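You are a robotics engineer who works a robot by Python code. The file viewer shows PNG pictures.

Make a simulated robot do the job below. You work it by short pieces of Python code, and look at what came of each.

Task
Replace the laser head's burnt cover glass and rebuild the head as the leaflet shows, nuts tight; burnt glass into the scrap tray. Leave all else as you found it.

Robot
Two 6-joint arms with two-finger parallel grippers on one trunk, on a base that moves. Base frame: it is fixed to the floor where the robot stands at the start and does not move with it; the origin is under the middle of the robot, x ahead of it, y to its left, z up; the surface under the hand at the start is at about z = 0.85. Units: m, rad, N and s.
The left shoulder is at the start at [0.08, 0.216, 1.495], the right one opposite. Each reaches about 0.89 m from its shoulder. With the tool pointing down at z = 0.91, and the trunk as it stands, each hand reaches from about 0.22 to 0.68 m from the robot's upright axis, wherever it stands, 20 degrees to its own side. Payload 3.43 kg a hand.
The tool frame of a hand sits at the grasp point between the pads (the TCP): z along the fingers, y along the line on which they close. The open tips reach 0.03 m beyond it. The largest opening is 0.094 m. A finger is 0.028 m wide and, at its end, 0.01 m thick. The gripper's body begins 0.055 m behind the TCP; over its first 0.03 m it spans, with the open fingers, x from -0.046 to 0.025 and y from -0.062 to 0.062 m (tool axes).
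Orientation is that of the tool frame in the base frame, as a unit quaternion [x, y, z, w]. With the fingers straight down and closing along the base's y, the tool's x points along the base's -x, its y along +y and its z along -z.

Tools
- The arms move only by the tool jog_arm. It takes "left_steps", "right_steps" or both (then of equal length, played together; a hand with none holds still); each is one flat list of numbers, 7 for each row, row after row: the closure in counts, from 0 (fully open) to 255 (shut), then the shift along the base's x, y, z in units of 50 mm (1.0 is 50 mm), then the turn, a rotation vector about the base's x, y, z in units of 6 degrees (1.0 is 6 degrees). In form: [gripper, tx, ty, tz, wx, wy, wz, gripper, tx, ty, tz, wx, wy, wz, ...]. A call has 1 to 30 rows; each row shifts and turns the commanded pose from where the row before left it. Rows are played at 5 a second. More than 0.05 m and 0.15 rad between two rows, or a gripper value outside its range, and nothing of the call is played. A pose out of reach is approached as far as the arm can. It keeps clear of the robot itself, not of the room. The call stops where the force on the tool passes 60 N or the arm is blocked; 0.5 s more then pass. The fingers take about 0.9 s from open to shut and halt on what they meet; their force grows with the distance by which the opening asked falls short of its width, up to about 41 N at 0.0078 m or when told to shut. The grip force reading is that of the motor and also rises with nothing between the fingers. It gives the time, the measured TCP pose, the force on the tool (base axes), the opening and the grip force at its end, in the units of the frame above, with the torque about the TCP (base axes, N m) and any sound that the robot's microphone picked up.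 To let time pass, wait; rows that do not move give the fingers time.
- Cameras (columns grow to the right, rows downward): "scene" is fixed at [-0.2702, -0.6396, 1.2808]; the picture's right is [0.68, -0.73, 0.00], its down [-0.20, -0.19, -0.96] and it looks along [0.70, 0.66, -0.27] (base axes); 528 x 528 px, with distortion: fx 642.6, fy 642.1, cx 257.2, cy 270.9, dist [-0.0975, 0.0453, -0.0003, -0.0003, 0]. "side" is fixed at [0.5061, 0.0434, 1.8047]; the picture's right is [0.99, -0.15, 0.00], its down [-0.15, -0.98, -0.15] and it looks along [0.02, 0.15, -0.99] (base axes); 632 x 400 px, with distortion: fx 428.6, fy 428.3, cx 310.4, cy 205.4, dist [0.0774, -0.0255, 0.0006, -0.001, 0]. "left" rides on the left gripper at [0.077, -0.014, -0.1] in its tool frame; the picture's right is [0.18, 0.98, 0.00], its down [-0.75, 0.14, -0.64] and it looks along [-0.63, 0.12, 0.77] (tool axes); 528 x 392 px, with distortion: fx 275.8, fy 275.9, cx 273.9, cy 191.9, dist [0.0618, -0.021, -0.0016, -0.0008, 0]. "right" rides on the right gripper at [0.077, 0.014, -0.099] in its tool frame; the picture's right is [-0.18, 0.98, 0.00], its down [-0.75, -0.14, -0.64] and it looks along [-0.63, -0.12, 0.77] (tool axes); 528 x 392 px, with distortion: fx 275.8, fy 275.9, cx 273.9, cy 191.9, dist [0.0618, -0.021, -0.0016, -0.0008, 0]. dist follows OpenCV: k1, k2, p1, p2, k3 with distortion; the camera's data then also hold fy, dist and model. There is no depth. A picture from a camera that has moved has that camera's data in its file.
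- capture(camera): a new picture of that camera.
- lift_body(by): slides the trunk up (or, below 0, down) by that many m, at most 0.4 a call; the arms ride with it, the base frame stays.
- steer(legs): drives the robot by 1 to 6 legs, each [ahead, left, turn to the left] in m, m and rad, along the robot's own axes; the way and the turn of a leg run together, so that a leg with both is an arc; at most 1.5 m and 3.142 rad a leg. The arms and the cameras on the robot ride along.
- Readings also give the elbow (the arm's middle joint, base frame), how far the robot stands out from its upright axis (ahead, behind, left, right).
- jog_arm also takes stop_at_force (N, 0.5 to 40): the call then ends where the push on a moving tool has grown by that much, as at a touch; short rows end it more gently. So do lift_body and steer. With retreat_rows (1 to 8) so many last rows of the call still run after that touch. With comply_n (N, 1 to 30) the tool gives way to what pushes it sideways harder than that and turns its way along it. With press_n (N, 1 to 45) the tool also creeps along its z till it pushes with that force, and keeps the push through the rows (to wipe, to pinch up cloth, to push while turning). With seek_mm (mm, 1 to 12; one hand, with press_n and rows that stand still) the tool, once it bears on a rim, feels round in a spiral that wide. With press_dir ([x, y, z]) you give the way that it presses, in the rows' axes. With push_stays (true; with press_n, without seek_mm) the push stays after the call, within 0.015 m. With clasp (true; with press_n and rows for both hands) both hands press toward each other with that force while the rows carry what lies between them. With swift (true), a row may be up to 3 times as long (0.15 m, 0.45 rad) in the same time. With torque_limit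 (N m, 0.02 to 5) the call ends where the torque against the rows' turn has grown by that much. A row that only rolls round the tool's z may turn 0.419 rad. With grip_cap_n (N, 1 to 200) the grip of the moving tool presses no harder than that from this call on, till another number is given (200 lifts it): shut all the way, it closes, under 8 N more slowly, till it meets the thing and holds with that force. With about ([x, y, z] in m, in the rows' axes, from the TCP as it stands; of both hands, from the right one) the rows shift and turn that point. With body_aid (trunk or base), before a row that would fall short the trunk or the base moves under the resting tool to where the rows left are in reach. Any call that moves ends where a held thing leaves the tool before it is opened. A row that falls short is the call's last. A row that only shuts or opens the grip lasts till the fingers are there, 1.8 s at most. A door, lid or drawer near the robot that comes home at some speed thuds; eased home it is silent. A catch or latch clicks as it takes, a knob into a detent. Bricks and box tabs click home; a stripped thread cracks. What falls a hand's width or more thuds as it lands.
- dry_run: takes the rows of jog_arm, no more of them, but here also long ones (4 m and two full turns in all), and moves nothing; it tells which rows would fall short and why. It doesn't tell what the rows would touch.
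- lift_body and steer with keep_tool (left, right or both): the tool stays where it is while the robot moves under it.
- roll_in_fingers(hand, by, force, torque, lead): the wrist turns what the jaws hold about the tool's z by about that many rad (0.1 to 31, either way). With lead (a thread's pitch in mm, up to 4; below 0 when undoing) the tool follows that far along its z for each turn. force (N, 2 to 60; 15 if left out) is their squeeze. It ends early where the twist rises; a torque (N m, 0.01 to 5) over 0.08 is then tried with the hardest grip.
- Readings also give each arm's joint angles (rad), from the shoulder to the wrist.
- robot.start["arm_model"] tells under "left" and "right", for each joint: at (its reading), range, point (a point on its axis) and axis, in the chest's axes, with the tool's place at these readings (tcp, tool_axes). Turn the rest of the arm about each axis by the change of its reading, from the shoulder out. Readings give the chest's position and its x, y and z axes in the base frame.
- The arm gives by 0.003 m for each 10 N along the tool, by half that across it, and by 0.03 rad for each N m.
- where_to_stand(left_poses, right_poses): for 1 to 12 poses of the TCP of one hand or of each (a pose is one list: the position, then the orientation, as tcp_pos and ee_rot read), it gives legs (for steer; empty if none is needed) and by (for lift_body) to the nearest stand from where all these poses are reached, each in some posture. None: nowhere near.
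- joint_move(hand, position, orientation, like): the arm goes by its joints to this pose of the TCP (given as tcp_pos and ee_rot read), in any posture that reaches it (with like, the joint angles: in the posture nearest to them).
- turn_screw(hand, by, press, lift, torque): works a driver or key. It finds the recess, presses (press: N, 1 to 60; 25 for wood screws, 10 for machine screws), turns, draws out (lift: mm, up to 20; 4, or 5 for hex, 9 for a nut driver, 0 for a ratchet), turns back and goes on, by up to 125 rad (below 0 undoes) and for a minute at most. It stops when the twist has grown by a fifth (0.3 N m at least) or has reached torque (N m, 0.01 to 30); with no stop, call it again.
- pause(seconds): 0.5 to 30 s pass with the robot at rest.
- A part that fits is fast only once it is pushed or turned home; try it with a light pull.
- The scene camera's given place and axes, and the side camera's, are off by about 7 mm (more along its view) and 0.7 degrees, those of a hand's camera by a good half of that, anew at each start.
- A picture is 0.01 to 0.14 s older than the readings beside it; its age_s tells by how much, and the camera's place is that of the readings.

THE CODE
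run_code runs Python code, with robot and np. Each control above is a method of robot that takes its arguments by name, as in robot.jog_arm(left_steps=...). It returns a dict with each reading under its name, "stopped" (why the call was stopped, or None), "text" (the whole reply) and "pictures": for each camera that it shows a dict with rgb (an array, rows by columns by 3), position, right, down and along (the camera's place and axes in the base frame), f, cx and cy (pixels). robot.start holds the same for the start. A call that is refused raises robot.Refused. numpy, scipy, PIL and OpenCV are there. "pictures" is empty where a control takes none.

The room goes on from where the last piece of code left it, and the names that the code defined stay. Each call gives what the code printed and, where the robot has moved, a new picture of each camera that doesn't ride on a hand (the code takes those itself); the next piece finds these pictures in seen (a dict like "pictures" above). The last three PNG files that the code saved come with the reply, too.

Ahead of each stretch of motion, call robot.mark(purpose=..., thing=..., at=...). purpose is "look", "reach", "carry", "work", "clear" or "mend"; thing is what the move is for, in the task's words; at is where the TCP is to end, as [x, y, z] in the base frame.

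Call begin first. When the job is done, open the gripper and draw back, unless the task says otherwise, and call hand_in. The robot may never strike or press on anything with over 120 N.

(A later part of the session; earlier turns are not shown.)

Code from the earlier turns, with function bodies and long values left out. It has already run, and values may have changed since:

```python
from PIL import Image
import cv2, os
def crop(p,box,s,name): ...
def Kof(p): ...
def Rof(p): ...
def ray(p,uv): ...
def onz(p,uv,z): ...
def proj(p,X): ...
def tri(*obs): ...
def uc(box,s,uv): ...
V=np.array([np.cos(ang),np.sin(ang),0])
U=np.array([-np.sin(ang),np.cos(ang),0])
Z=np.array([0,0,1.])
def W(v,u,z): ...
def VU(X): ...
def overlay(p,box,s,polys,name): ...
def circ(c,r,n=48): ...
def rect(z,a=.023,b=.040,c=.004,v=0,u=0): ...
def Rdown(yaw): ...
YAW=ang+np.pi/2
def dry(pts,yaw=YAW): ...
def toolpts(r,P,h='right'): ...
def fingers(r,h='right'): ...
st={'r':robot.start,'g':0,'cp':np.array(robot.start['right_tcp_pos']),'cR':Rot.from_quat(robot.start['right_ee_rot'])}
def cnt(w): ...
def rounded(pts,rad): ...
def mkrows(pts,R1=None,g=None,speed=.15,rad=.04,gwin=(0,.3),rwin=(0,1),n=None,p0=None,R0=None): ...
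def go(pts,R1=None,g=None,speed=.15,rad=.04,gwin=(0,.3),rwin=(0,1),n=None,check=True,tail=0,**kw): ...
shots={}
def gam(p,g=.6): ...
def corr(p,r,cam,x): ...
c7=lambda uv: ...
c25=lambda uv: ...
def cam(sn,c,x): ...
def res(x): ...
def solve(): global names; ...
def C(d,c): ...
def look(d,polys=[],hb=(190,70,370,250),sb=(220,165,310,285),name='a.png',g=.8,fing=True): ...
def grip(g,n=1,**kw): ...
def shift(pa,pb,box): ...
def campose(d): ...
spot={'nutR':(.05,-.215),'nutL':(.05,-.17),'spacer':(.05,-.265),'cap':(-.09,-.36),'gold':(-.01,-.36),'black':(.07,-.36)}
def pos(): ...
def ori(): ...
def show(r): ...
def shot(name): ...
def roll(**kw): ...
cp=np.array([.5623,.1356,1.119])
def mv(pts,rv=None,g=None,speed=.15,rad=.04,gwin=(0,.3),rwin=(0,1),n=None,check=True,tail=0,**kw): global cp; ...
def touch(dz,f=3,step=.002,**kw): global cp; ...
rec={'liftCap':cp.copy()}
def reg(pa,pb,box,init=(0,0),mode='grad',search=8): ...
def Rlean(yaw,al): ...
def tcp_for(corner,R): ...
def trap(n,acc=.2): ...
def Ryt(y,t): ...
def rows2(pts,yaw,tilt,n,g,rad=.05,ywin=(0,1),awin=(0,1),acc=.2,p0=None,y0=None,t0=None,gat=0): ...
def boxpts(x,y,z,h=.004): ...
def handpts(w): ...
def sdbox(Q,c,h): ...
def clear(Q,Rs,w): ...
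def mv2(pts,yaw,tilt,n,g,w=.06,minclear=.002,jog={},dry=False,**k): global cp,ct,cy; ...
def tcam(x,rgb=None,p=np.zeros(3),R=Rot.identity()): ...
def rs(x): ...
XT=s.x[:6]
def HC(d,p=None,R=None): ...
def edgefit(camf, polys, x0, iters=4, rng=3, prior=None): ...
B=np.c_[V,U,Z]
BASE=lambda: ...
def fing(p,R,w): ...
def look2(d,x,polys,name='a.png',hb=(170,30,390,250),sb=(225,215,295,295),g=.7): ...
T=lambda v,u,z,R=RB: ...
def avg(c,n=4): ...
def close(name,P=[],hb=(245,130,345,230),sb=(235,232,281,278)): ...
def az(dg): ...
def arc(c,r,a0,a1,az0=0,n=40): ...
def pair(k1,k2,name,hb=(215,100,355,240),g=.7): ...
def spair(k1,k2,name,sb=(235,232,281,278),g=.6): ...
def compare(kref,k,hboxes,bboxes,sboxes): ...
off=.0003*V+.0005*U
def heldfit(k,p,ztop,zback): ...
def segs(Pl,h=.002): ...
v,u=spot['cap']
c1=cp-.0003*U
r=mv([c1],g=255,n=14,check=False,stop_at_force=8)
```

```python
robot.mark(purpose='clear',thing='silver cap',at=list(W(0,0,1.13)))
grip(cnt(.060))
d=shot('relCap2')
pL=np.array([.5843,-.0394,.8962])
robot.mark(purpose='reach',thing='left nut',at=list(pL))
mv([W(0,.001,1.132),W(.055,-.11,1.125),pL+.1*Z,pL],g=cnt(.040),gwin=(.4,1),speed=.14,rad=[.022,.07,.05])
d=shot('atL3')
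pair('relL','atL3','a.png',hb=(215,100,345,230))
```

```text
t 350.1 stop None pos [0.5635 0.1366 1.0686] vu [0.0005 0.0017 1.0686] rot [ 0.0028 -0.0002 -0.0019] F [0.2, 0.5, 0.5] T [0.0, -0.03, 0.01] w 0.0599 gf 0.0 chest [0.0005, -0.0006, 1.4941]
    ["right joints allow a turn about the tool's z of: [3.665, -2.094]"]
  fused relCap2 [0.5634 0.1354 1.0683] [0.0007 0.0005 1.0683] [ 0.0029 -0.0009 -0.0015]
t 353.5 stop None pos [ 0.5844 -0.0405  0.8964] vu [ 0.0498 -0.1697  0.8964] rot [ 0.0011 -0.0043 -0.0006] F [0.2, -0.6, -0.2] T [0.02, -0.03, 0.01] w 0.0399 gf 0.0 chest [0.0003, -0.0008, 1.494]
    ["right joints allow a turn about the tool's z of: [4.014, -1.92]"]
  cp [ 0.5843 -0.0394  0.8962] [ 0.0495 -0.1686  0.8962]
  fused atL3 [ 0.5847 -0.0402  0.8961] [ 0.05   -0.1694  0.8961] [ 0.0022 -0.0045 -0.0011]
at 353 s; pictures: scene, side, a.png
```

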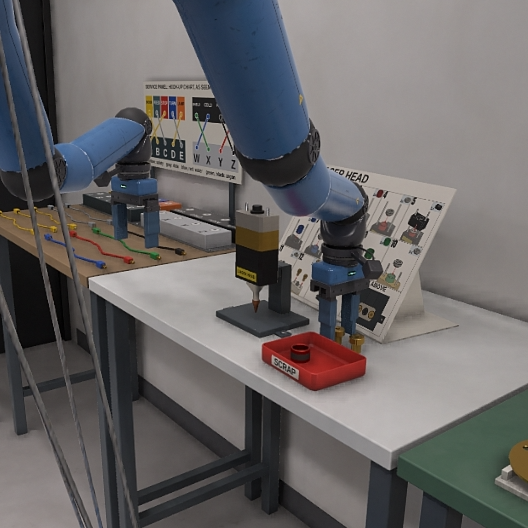

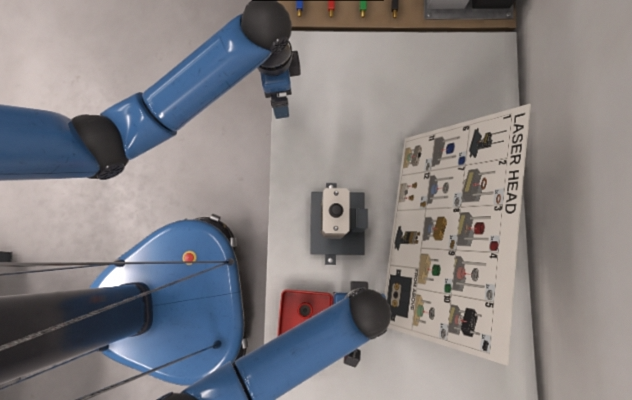

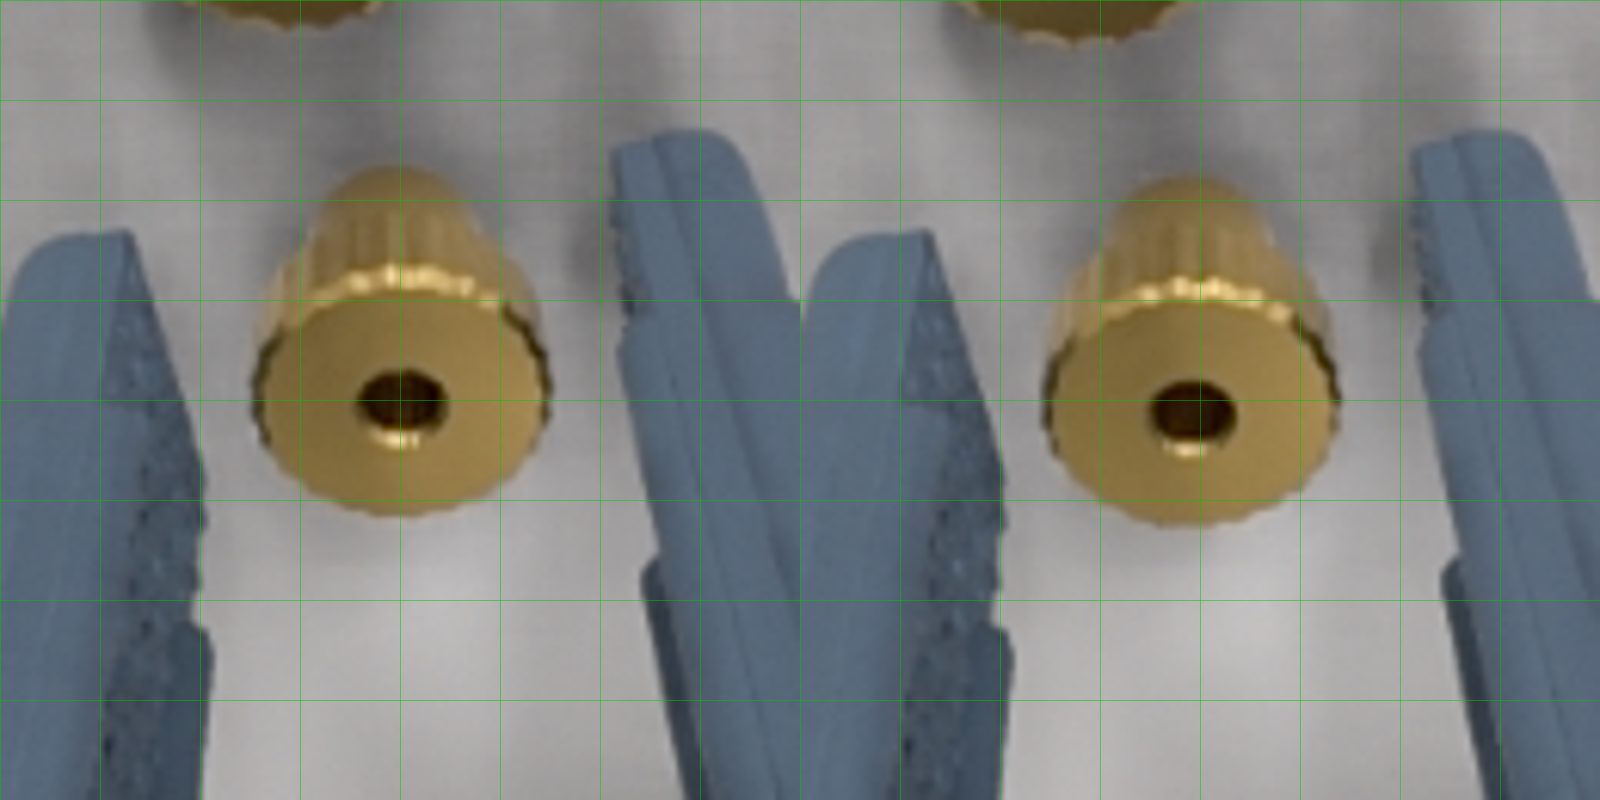

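```python
def nutfit(k,z0=.02,fixz=False):
    d=shots[k]; c=tcam(XT,d['right']['rgb'])
    t=np.radians(np.linspace(100,260,40))
    def poly(x): return [np.c_[x[0]+x[3]*np.cos(t),x[1]+x[3]*np.sin(t),x[2]+0*t]]
    g=cv2.GaussianBlur(d['right']['rgb'][...,0].astype(np.float32),(0,0),2.5)[155:178,268:292]; j=np.unravel_index(g.argmin(),g.shape)
    c0=onz(c,(268+j[1],155+j[0]+.7),z0)
    x,e,n=edgefit(lambda x:c,poly,[c0[0],c0[1],z0,.0125],rng=2,prior=lambda y:[(y[2]-z0)/1e-5])
    print(k,'hole',c0,'rim',x,round(e,2),n); return x
for k,z in (('atR',.0197),('atL',.019),('offL',.022),('relR',.020),('relL',.0195),('atL3',.020)): xx=nutfit(k,z)
```

```text
atR hole [0.0006 0.0012 0.0197] rim [0.0007 0.001  0.0197 0.0125] 0.27 39
atL hole [ 0.0008 -0.0009  0.019 ] rim [ 0.0009 -0.0007  0.019   0.0126] 0.1 40
offL hole [0.0011 0.0003 0.022 ] rim [0.0012 0.0002 0.022  0.0125] 0.21 37
relR hole [-0.0007  0.0005  0.02  ] rim [-0.0004  0.0008  0.02    0.0126] 0.1 40
relL hole [-0.001   0.0004  0.0195] rim [-0.0007  0.0004  0.0195  0.0127] 0.11 40
atL3 hole [-0.0024 -0.0009  0.02  ] rim [-0.0022 -0.0007  0.02    0.0127] 0.19 40
at 353 s; pictures: none, as the robot has not moved
```

```python
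mv([cp+.0021*U+.0008*V],n=2,check=False)
r=grip(255,grip_cap_n=20)
d=shot('gripL3');nutfit('gripL3',.020);assert .023<r['right_width']<.027
robot.mark(purpose='carry',thing='left nut',at=list(W(0,.031,1.11)))
qL=W(-.0007,.0318,0)
mv([cp+.1*Z,W(.055,-.10,1.145),qL+1.155*Z,qL+1.128*Z],g=255,speed=.12,rad=[.05,.07,.015])
d=shot('preL')
def capfit(k,p,x0=(.0007,-.001,-.001)):
    d=shots[k]
    x,e,n=edgefit(lambda x:HC(d,p+B@x,Rdown(YAW)),lambda x:segs(rect(1.0592,.023,.04,.005))+[circ(W(0,0,1.0625),.0125)[25:45]],x0)
    print(k,'hand offset',x,round(e,2),n,'true vu',VU(p+B@x)); return x
x=capfit('preL',cp)
capfit('relCap2',W(-.0002,.0006,1.0685));capfit('atL2',shots['atL2']['p']);capfit('gripL',shots['gripL']['p'])
nutfit('preL',.020)
look2(d,x,[rect(1.0592,.023,.04,.005),circ(W(0,.031,1.073),.002),circ(W(0,-.031,1.073),.002)],'a.png',hb=(180,0,380,220),sb=(222,165,292,245))
```

```text
t 354.2 stop None pos [ 0.5855 -0.0382  0.8939] vu [ 0.0505 -0.1672  0.8939] rot [ 0.0026 -0.003  -0.0034] F [-0.4, -0.9, -0.6] T [-0.02, 0.01, 0.01] w 0.0399 gf 0.1 chest [0.0004, -0.0006, 1.494]
    ["right joints allow a turn about the tool's z of: [4.014, -1.92]"]
  cp [ 0.5854 -0.0375  0.8962] [ 0.0503 -0.1665  0.8962]
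t 355.5 stop None pos [ 0.5859 -0.0375  0.8935] vu [ 0.0508 -0.1665  0.8935] rot [ 0.0026 -0.003  -0.0034] F [0.5, -0.5, 0.5] T [0.02, 0.02, -0.03] w 0.0252 gf 18.0 chest [0.0002, -0.0008, 1.494]
    ["right joints allow a turn about the tool's z of: [4.014, -1.92]"]
  fused gripL3 [ 0.5853 -0.0376  0.8939] [ 0.0502 -0.1667  0.8939] [ 0.0021 -0.0027 -0.0018]
gripL3 hole [-0.0006 -0.0006  0.02  ] rim [-0.0002 -0.0001  0.02    0.0128] 0.11 33
t 359.6 stop None pos [0.5674 0.1663 1.1266] vu [-0.0004  0.0316  1.1266] rot [ 0.0026 -0.003  -0.0034] F [0.4, -0.3, -0.5] T [0.01, -0.02, 0.03] w 0.0252 gf 17.9 chest [0.0004, -0.0006, 1.494]
    ["right joints allow a turn about the tool's z of: [3.665, -2.269]"]
  cp [0.5671 0.1665 1.128 ] [-0.0007  0.0318  1.128 ]
  fused preL [0.567  0.1661 1.1261] [-0.0007  0.0314  1.1261] [ 0.0024 -0.0031 -0.0026]
preL hand offset [ 0.0006  0.0004 -0.0017] 0.11 77 true vu [-0.0001  0.0322  1.1263]
relCap2 hand offset [ 0.0005 -0.0013  0.0006] 0.1 109 true vu [ 0.0003 -0.0007  1.0691]
atL2 hand offset [0.0008 0.0001 0.0007] 0.19 80 true vu [-0.0011  0.0293  1.1108]
gripL hand offset [ 0.0009 -0.0001 -0.0003] 0.19 71 true vu [-0.      0.0315  1.1084]
preL hole [-0.0007 -0.      0.02  ] rim [-0.0004 -0.0002  0.02    0.0127] 0.13 32
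at 360 s; pictures: scene, side, a.png
```

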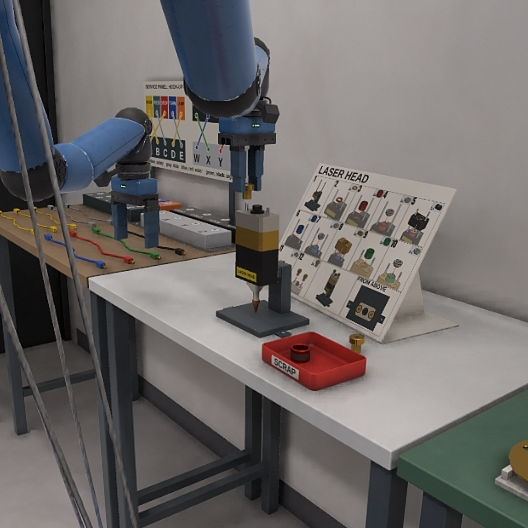

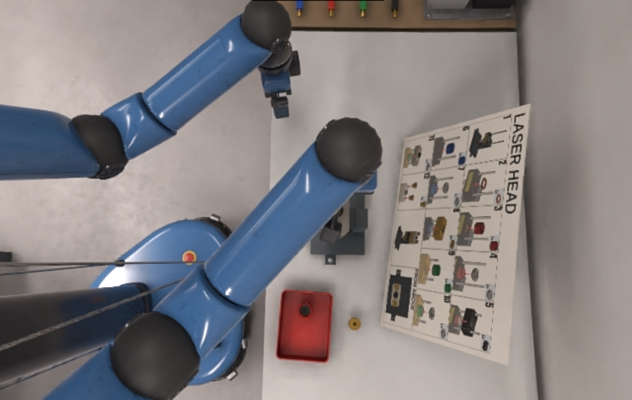

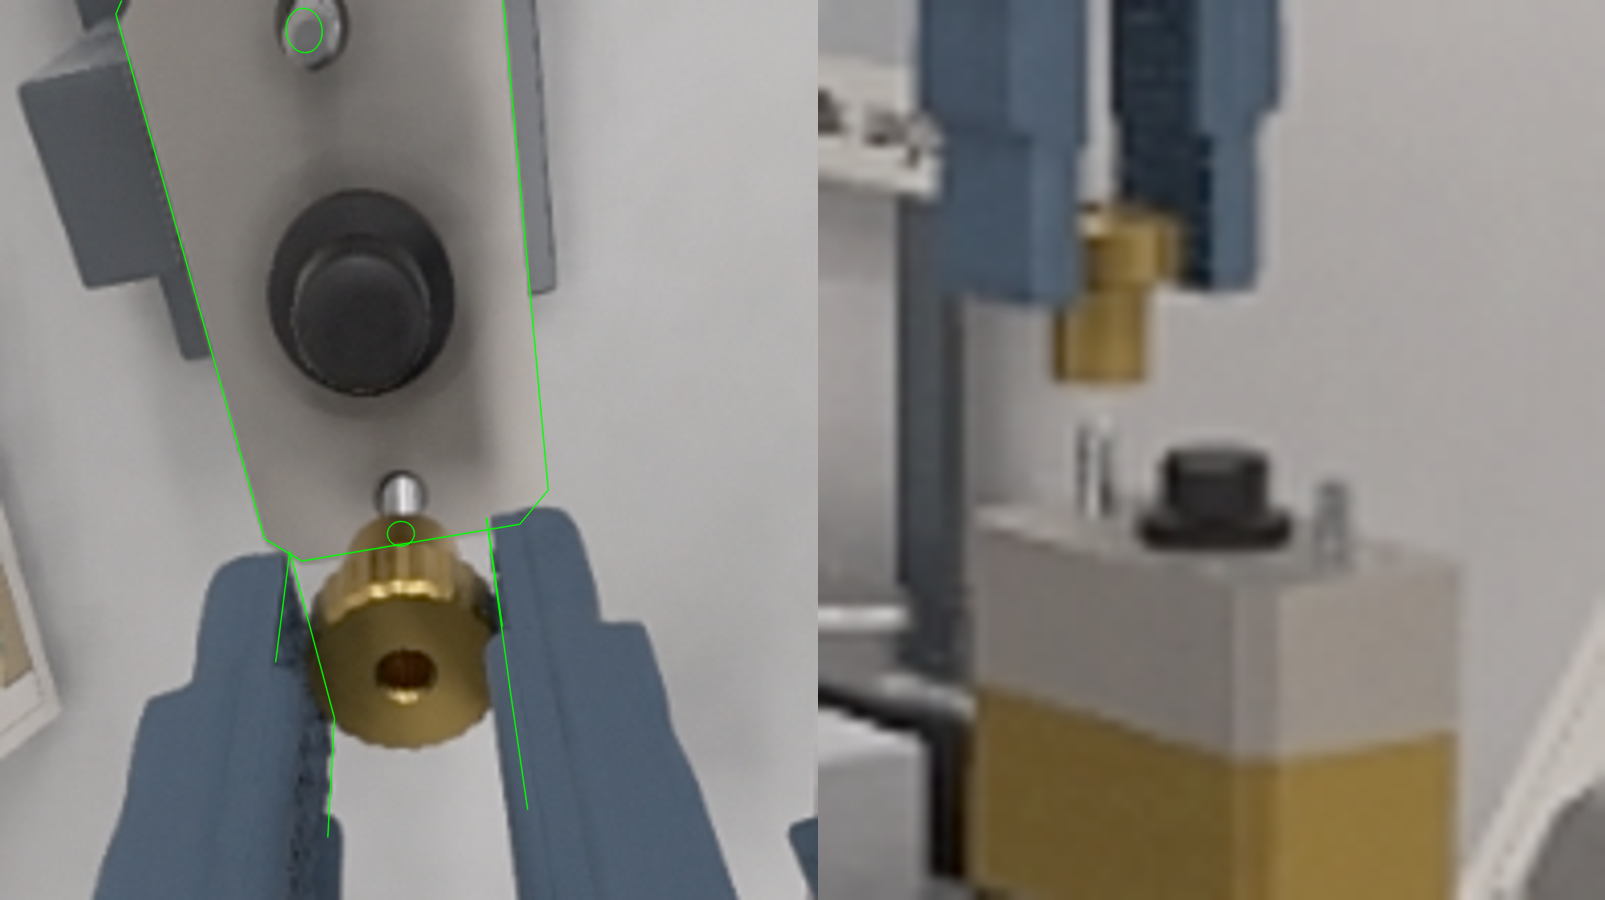

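```python
def shankx(k,y0,y1,x0,x1):
    im=shots[k]['scene']['rgb'].astype(float); w=np.clip((im[...,0]-im[...,2])/(im[...,0]+im[...,2]+1)-.08,0,.25)[y0:y1,x0:x1]
    return (w.sum(0)@np.arange(x0,x1))/w.sum()
print('seated',shankx('aboveR',203,207,238,253),'head',shankx('aboveR',196,200,237,256),'now',shankx('preL',192,197,238,256))
print(reg(shots['gripL']['scene'],shots['preL']['scene'],(230,172,264,204),init=(0,-10)))
ims=[]
for k,p in (('gripL',shots['gripL']['p']),('preL',cp)):
    x=capfit(k,p); c=HC(shots[k],p+B@x,Rdown(YAW))
    ims.append(overlay(gam(c,.7),(225,0,335,190),6,[rect(1.0592,.023,.04,.005),circ(W(0,.030,1.0592),.0045),circ(W(0,-.030,1.073),.002),circ(W(0,0,1.073),.0085),circ(W(0,0,1.0592),.013)],None))
Image.fromarray(np.hstack(ims)).save('a.png')
k='relCap2';p=W(-.0002,.0006,1.0685);x=capfit(k,p);c=HC(shots[k],p+B@x,Rdown(YAW))
overlay(gam(c,.7),(205,70,345,250),6,[rect(1.0592,.023,.04,.005)]+[circ(W(0,s*.030,z),r_) for s in(1,-1) for z,r_ in((1.0592,.0045),(1.073,.002))]+[circ(W(0,0,1.073),.0085),circ(W(0,0,1.0592),.013)],'b.png');
```

```text
seated 246.4492685910217 head 246.46309325276638 now 246.7977302305209
[  0.    -10.375   0.91 ]
gripL hand offset [ 0.0009 -0.0001 -0.0003] 0.19 71 true vu [-0.      0.0315  1.1084]
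preL hand offset [ 0.0006  0.0004 -0.0017] 0.11 77 true vu [-0.0001  0.0322  1.1263]
relCap2 hand offset [ 0.0005 -0.0013  0.0006] 0.1 109 true vu [ 0.0003 -0.0007  1.0691]
at 360 s; pictures: a.png, b.png
```

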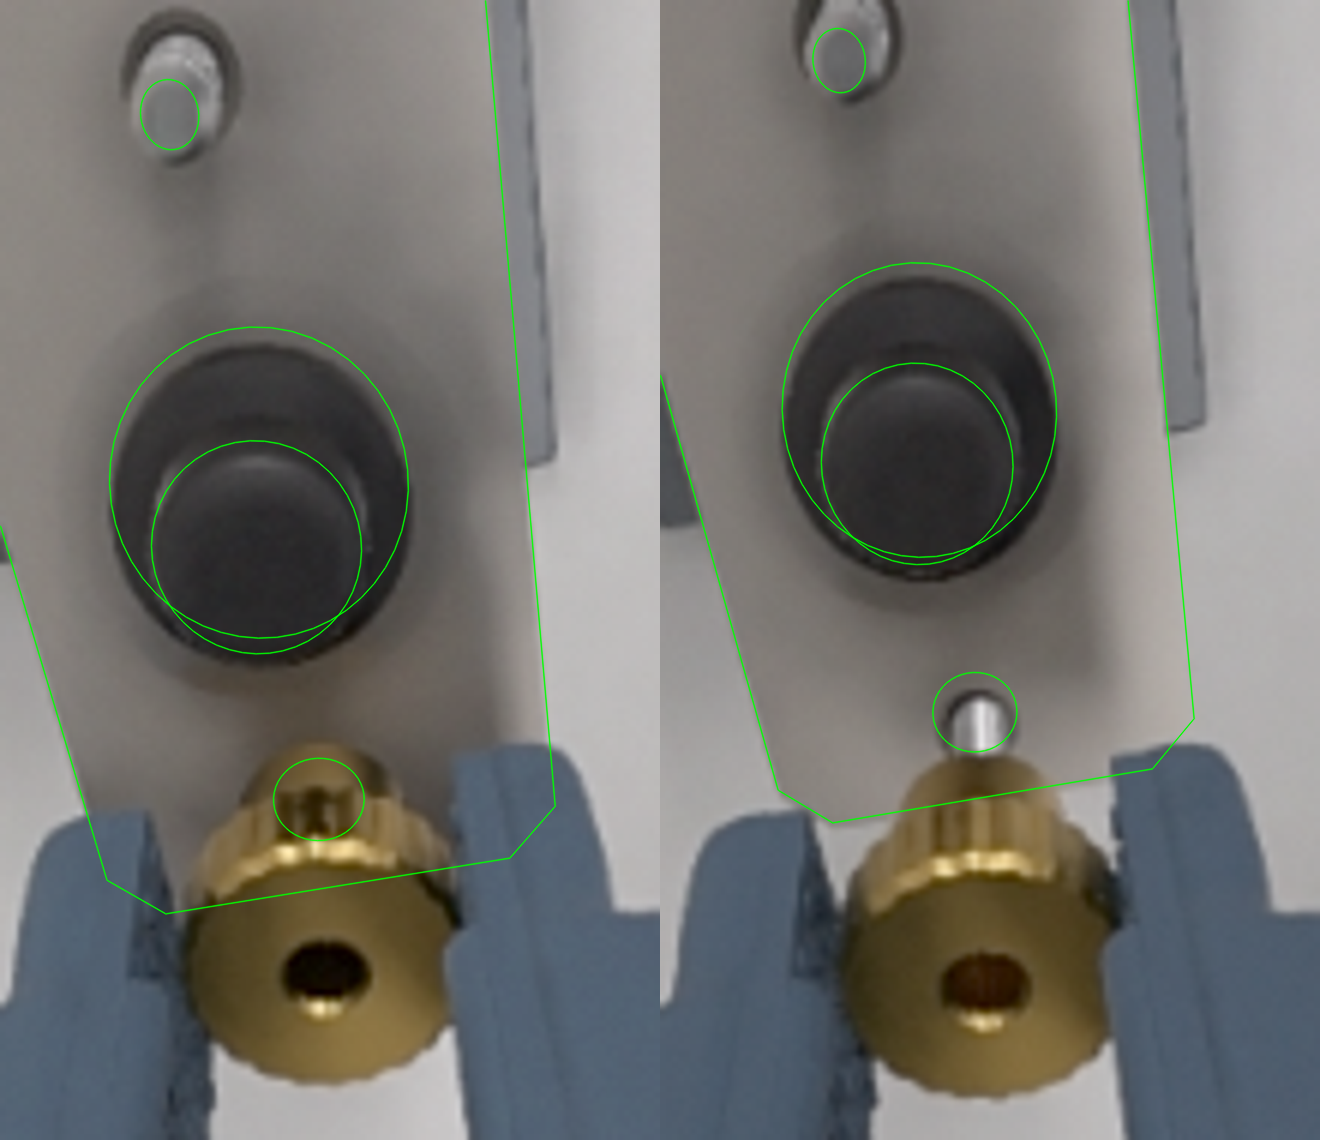

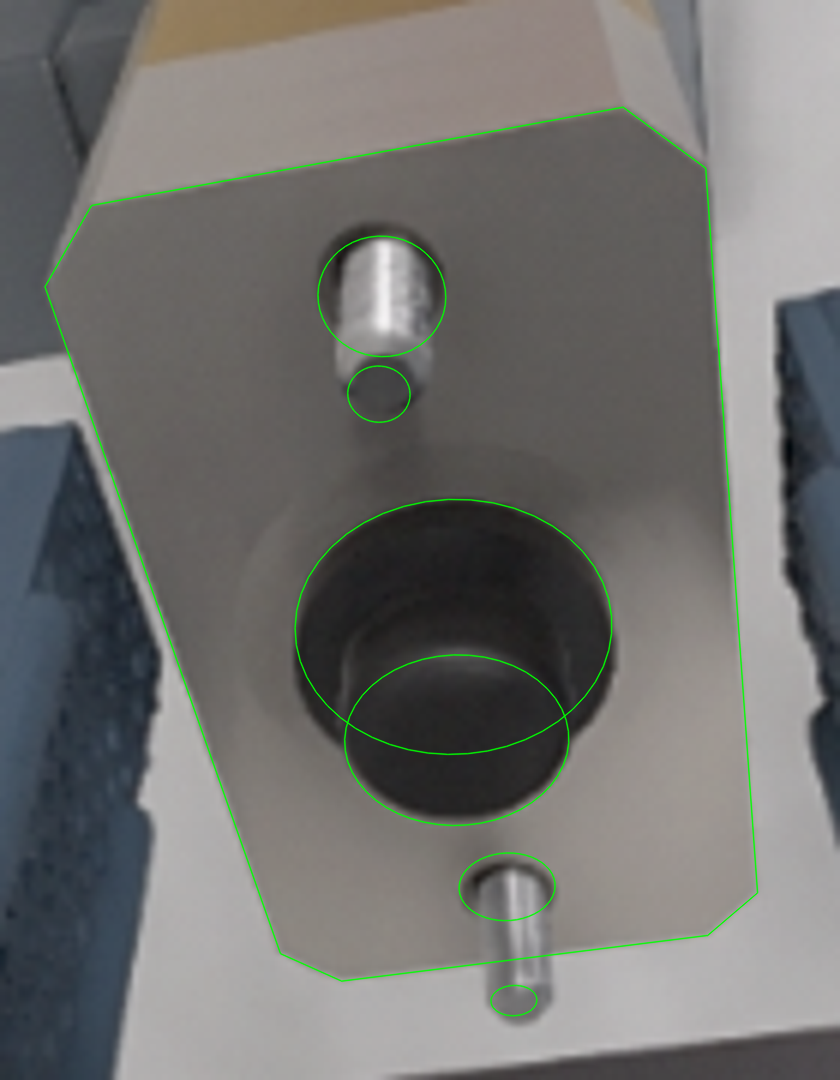

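```python
c1=cp-.0005*V
c2=c1.copy();c2[2]=1.107
r=mv([c1-.003*Z,c2],g=255,n=12,rad=.001,check=False,stop_at_force=4)
d=shot('onL')
pair('atL2','onL','a.png',hb=(200,60,360,220));spair('atL2','onL','b.png',sb=(222,178,272,228))
```

```text
t 362.3 stop stopped in row 11 (right hand): the force on the tool changed by as much as was asked; the commanded pose now lies on the row's line, as far along as the tool got pos [0.567  0.1658 1.1095] vu [-0.0007  0.0311  1.1095] rot [ 0.0026 -0.003  -0.0034] F [-0.8, 0.5, 0.6] T [0.04, -0.05, 0.04] w 0.0252 gf 18.0 chest [-0.0, -0.0008, 1.494]
    ["right joints allow a turn about the tool's z of: [3.665, -2.269]", "stopped in row 11 (right hand): the force on the tool changed by as much as was asked; the commanded pose now lies on the row's line, as far along as the tool got"]
  cp [0.5667 0.1666 1.1095] [-0.0012  0.0318  1.1095]
  fused onL [0.5673 0.1653 1.1094] [-0.0003  0.0306  1.1094] [ 0.0019 -0.003  -0.0015]
at 362 s; pictures: scene, side, a.png, b.png
```

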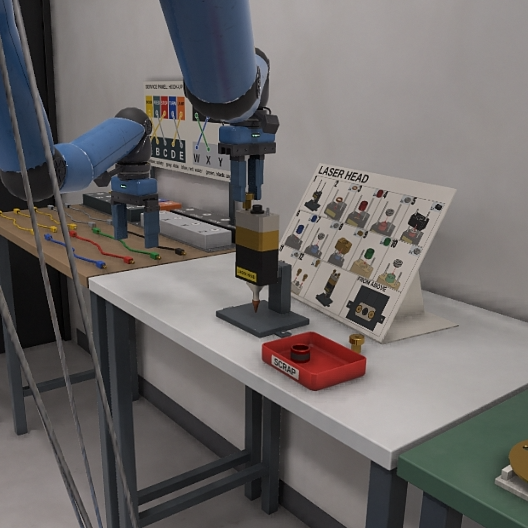

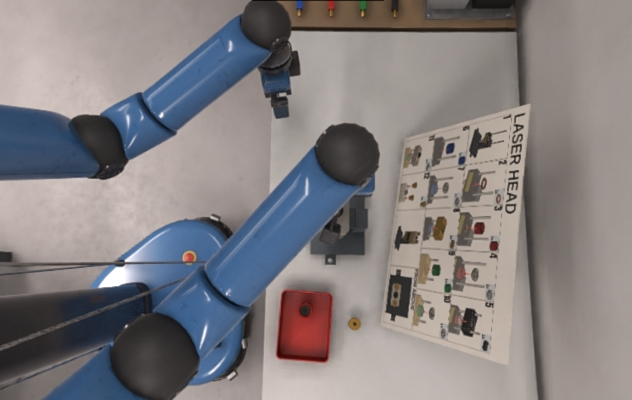

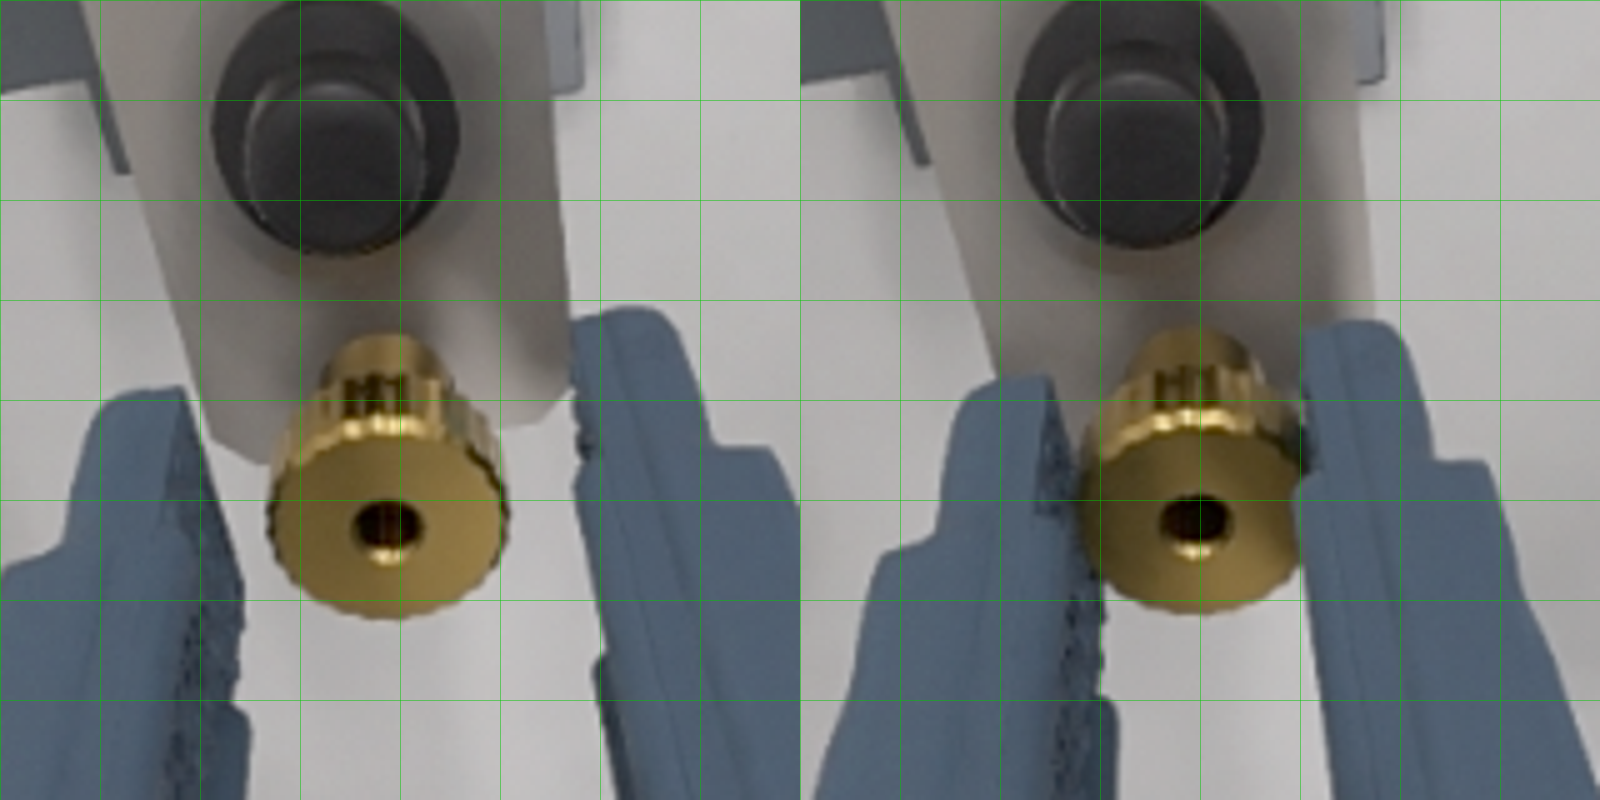

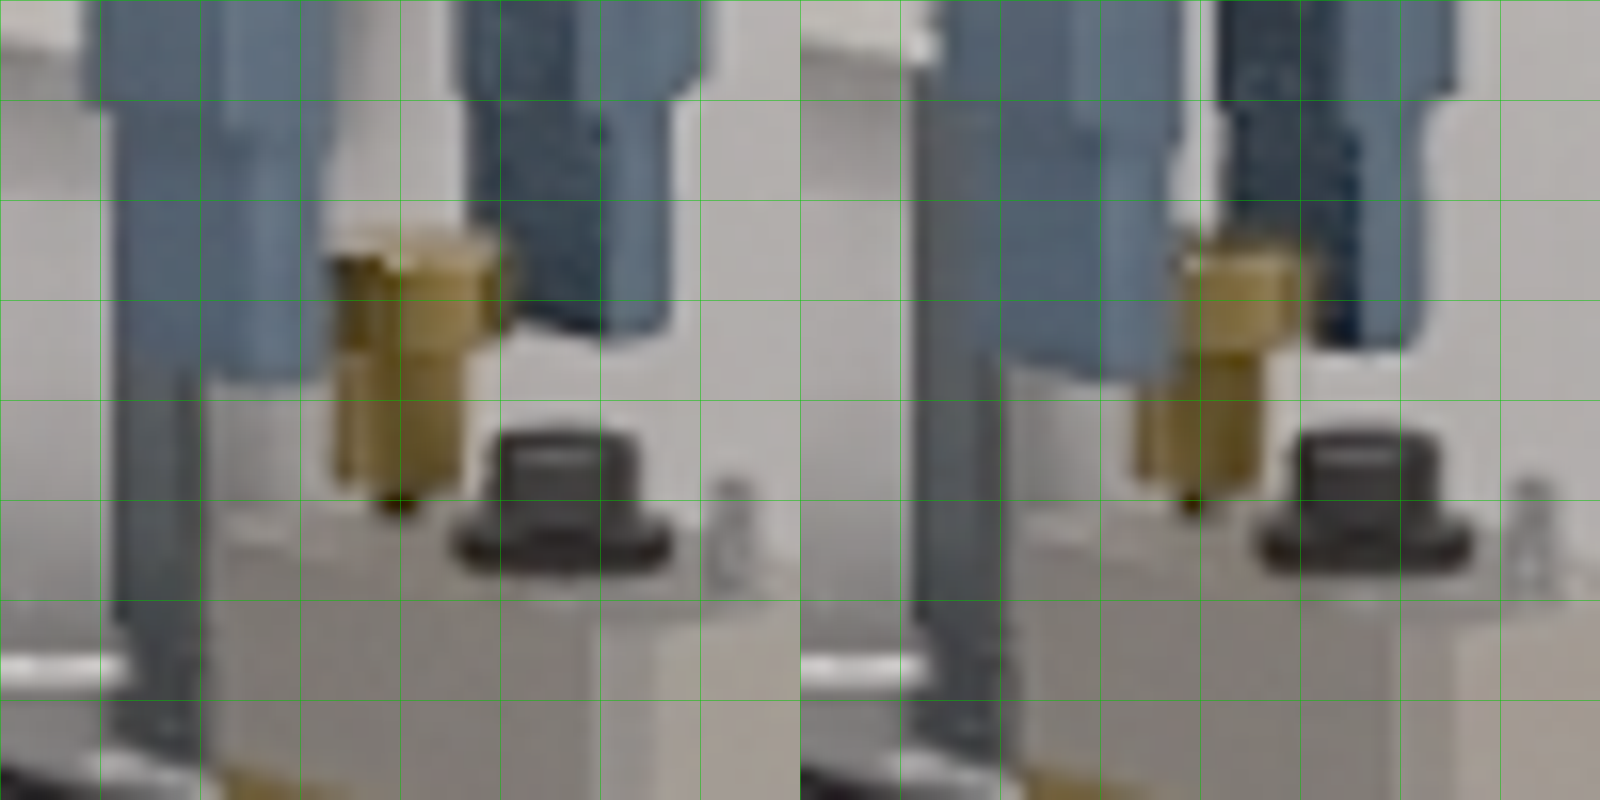

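```python
robot.mark(purpose='work',thing='left nut',at=list(W(0,.031,1.106)))
r=roll(by=31,force=20,torque=0.5,lead=0.8)
d=shot('tightL')
pair('atL','tightL','a.png',hb=(200,60,360,220));spair('atL','tightL','b.png',sb=(222,178,272,228))
```

```text
t 429.8 stop None pos [0.5678 0.166  1.1065] vu [0.     0.0314 1.1065] rot [ 0.0152 -0.0084 -0.5895] F [0.3, 0.1, -0.8] T [-0.01, 0.04, 0.0] w 0.0392 gf 0.1 chest [0.0002, -0.0008, 1.494]
    ['fingers rolled: 26.773', 'strokes: 11']
  fused tightL [0.5676 0.165  1.1059] [-0.0001  0.0304  1.1059] [ 0.015  -0.0087 -0.5896]
at 430 s; pictures: scene, side, a.png, b.png
```

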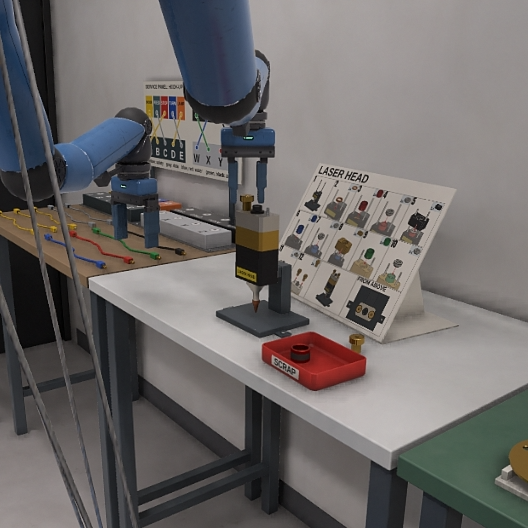

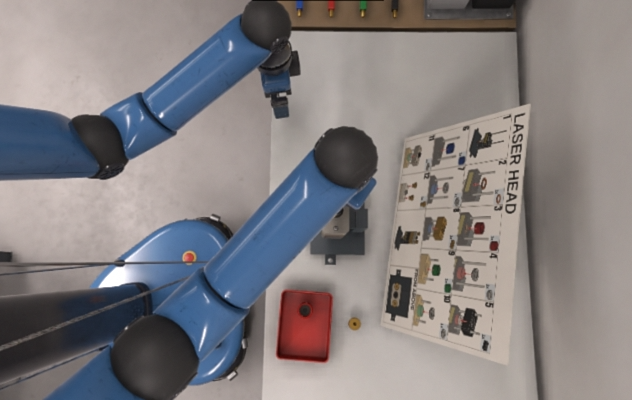

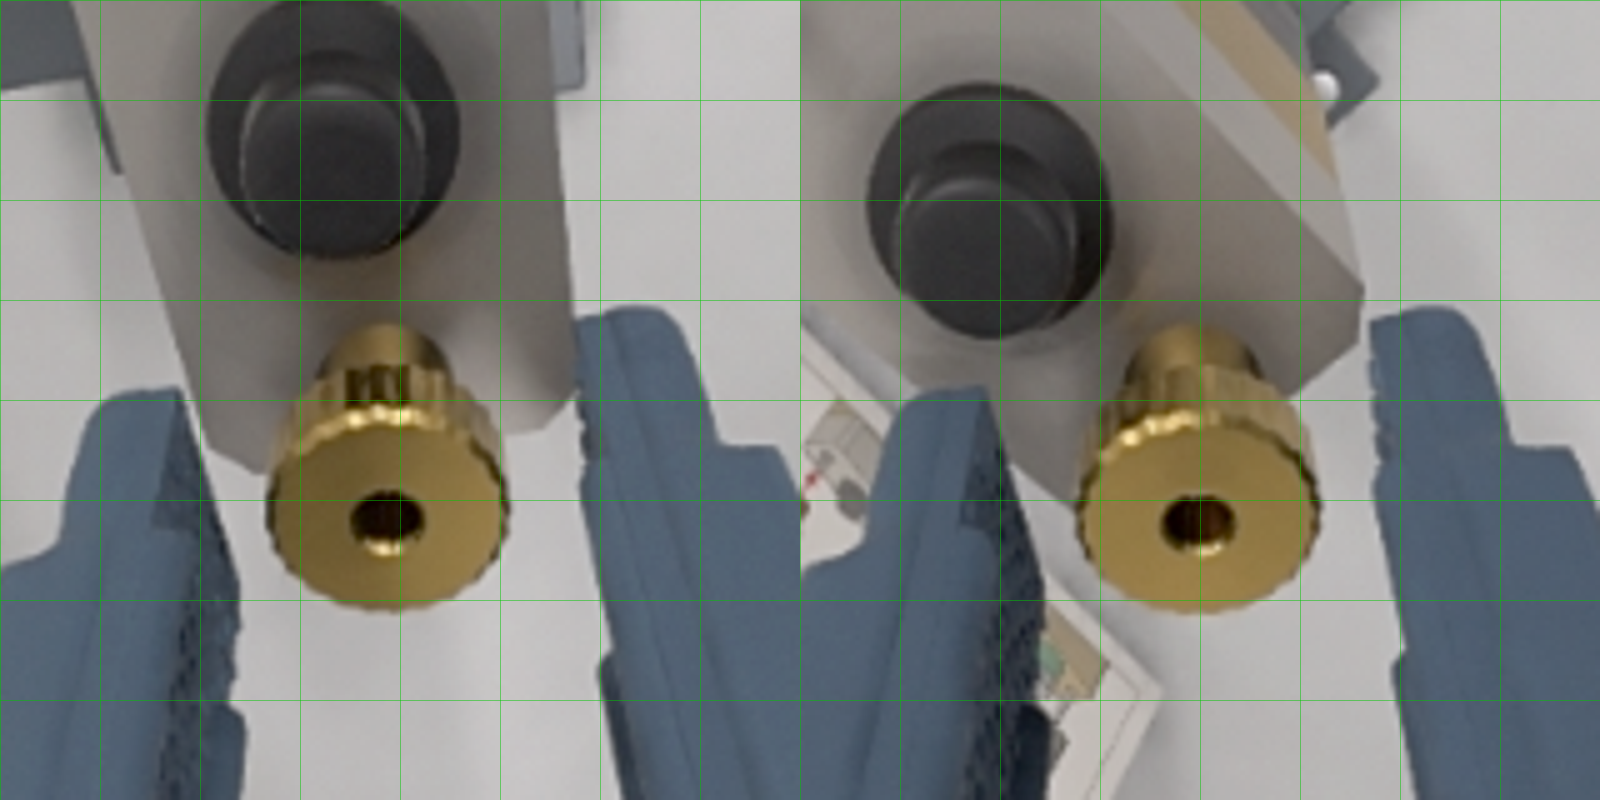

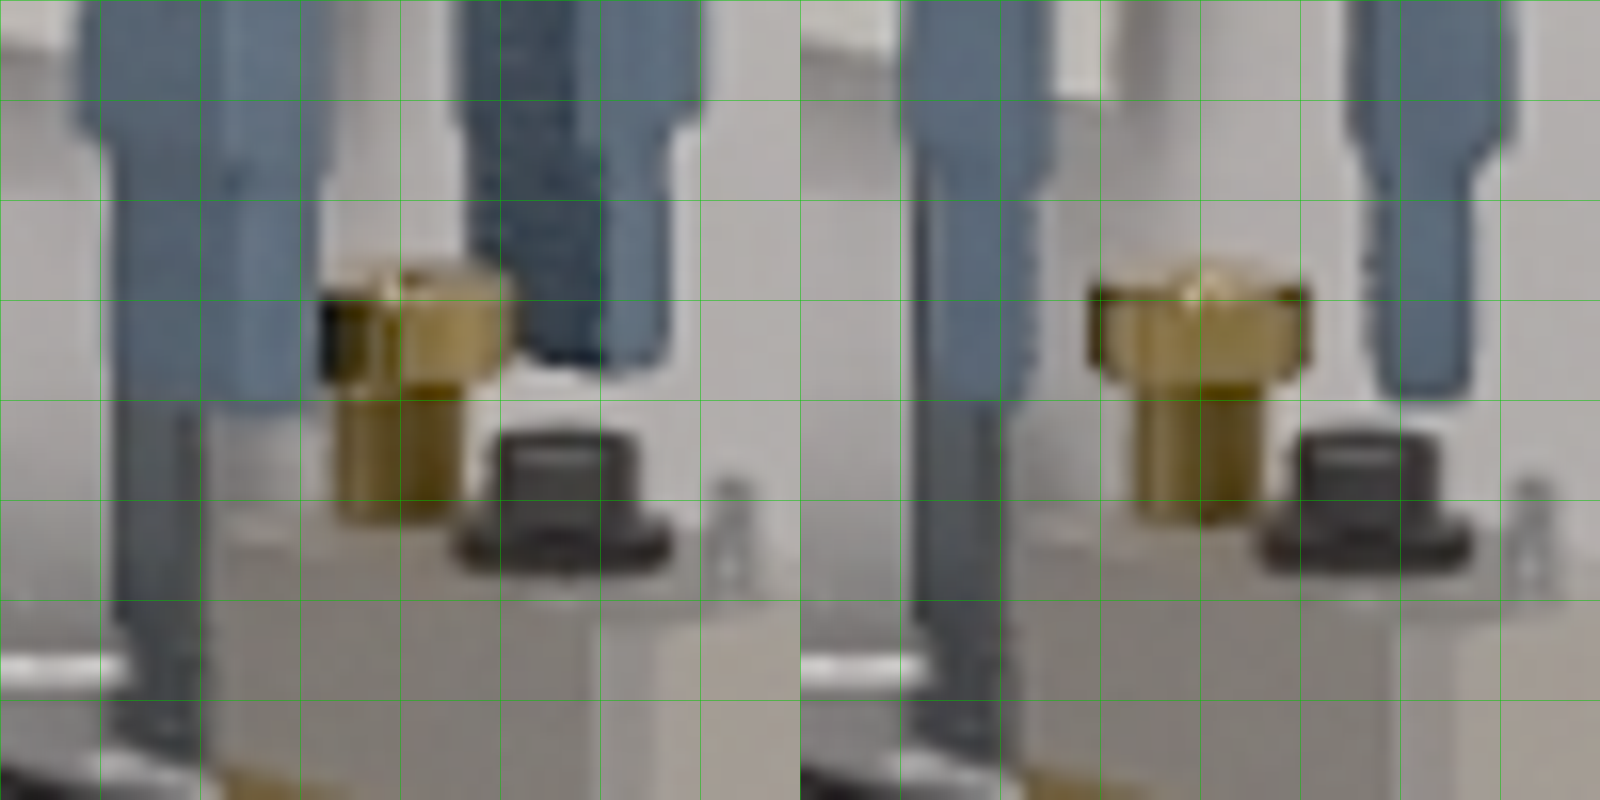

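```python
print(st['r']['text'])
robot.mark(purpose='work',thing='left nut',at=list(W(0,.031,1.106)))
r=grip(255,grip_cap_n=200)
def yawof(): return (ori()*Rdown(YAW).inv()).as_rotvec()[2]
y0=yawof()
r=show(robot.jog_arm(right_steps=[255,0,0,0,0,0,-.45]*24,torque_limit=0.45))
print('turned',y0-yawof())
d=shot('tightL2');pair('tightL','tightL2','a.png',hb=(200,60,360,220))
```

```text
time_s: 429.8
left_tcp_pos: [0.4913, 0.4065, 0.9997]
left_ee_rot: [0.0, 1.0, 0.0, 0.0]
left_contact_force: [0.3, -0.1, -0.4]
left_mean force: [-0.1, 0.23, 0.16]
left_wrist_torque: [0.0, -0.02, 0.0]
left_width: 0.094
left_grip_force: 0.0
left_joint angles: [0.436, 0.286, 0.0, 1.55, 0.0, -1.836, -0.436]
left_elbow: [0.2053, 0.2744, 1.1564]
right_tcp_pos: [0.5678, 0.166, 1.1065]
right_ee_rot: [-0.398, 0.917, 0.003, 0.008]
right_contact_force: [0.3, 0.1, -0.8]
right_mean force: [-0.03, 0.03, 0.25]
right_wrist_torque: [-0.01, 0.04, 0.0]
right_width: 0.0392
right_grip_force: 0.1
right_joint angles: [-0.663, 0.85, 0.0, 0.923, 0.002, -1.756, -0.155]
right_elbow: [0.3145, -0.0317, 1.2848]
trunk travel left (down, up): [-0.826, 0.014]
robot x, y, heading: [-0.0013, -0.0045, 0.0]
stands out: [0.62, 0.332, 0.469, 0.314]
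chest position: [0.0002, -0.0008, 1.494]
chest axes: [[1.0, 0.0, -0.0002], [0.0, 1.0, -0.0001], [0.0002, 0.0001, 1.0]]
fingers rolled: 26.773
strokes: 11
t 430.6 stop None pos [0.5667 0.165  1.1057] vu [-0.0009  0.0303  1.1057] rot [ 0.0138 -0.0069 -0.5895] F [-1.2, 0.6, 0.2] T [0.1, 0.03, 0.01] w 0.0242 gf 41.1 chest [0.0003, -0.0006, 1.494]
    ["right joints allow a turn about the tool's z of: [3.142, -2.793]"]
t 438.9 stop None pos [0.5691 0.1655 1.105 ] vu [0.0014 0.0311 1.105 ] rot [ 0.01   -0.0153 -1.7035] F [0.2, -1.3, 0.1] T [-0.04, -0.01, 0.35] w 0.0243 gf 40.9 chest [0.0007, -0.0011, 1.494]
    ["right joints allow a turn about the tool's z of: [1.92, -3.84]"]
turned 1.114058349559245
  fused tightL2 [0.5682 0.1654 1.1054] [0.0005 0.0309 1.1054] [ 0.0099 -0.0157 -1.7034]
at 439 s; pictures: scene, side, a.png
```

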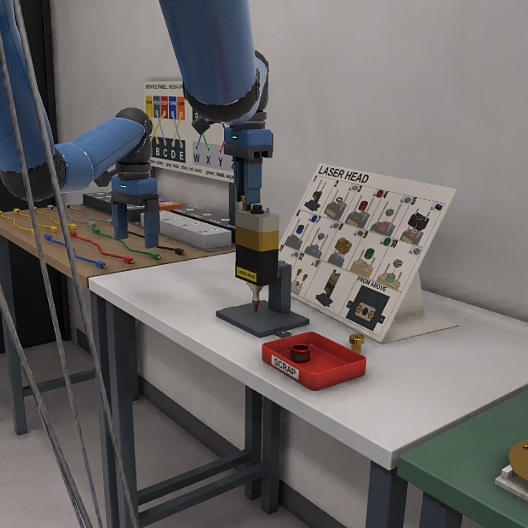

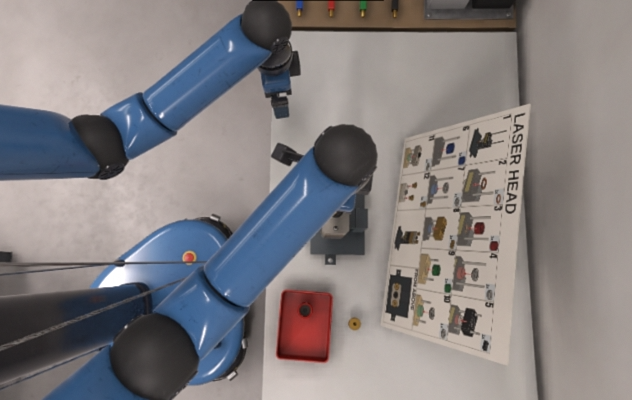

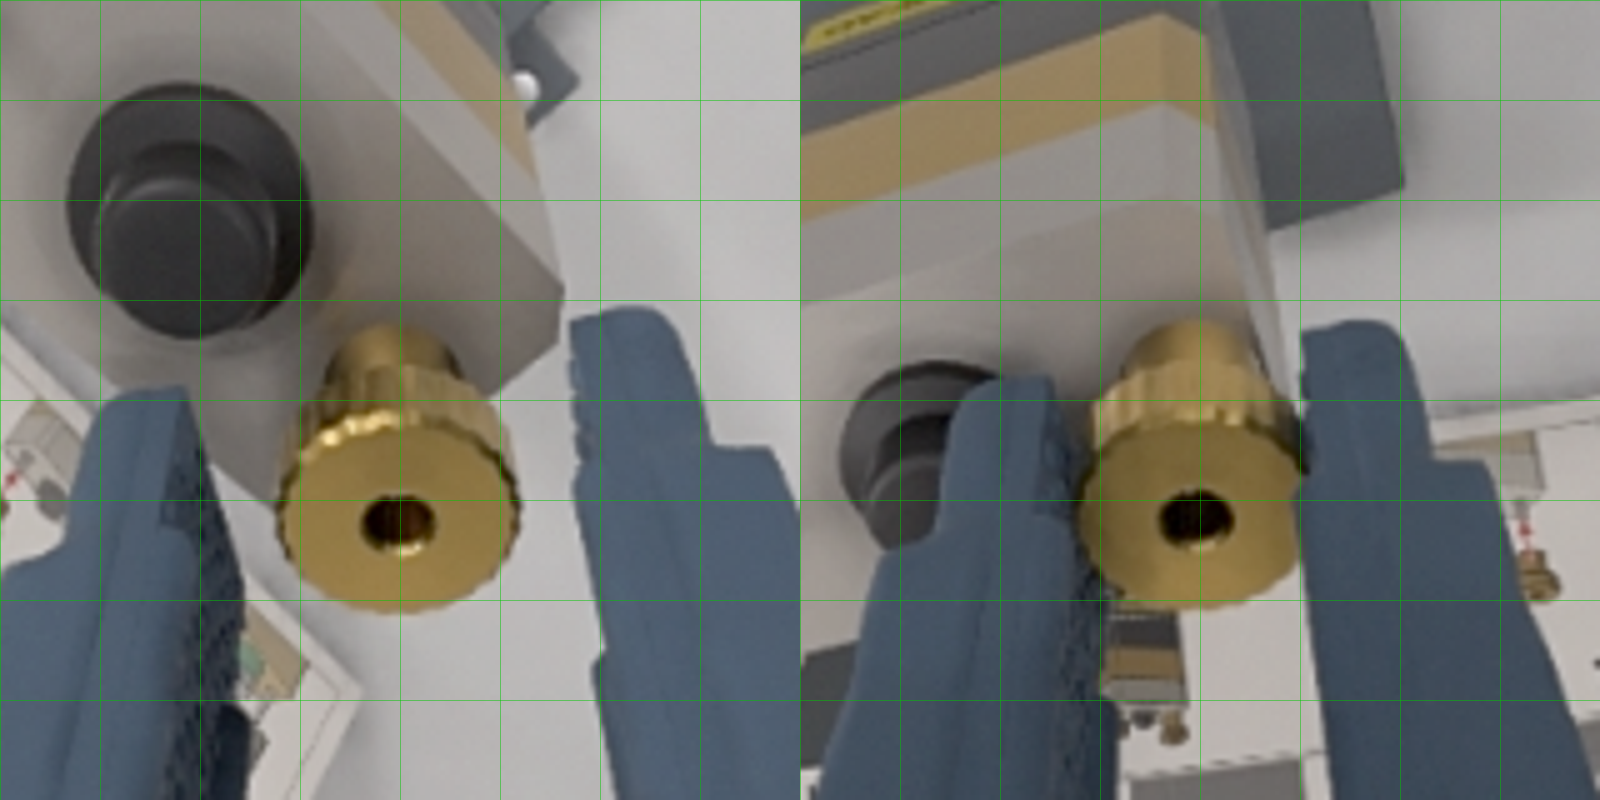

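```python
y0=yawof()
r=show(robot.jog_arm(right_steps=[255,0,0,0,0,0,-.3]*10,torque_limit=0.2))
print('turned',y0-yawof())
d=shot('tightL3');pair('tightL2','tightL3','a.png',hb=(245,115,315,190))
```

```text
t 442.0 stop None pos [0.5686 0.1655 1.105 ] vu [0.0009 0.0311 1.105 ] rot [ 0.0085 -0.021  -2.0304] F [-1.7, -1.1, -2.7] T [0.06, -0.06, 0.11] w 0.025 gf 41.4 chest [0.0005, -0.0007, 1.494]
    ["right joints allow a turn about the tool's z of: [1.571, -4.189]"]
turned 0.3269749648223397
  fused tightL3 [0.5682 0.1648 1.1052] [0.0006 0.0303 1.1052] [ 0.0091 -0.0202 -2.0282]
at 442 s; pictures: scene, side, a.png
```

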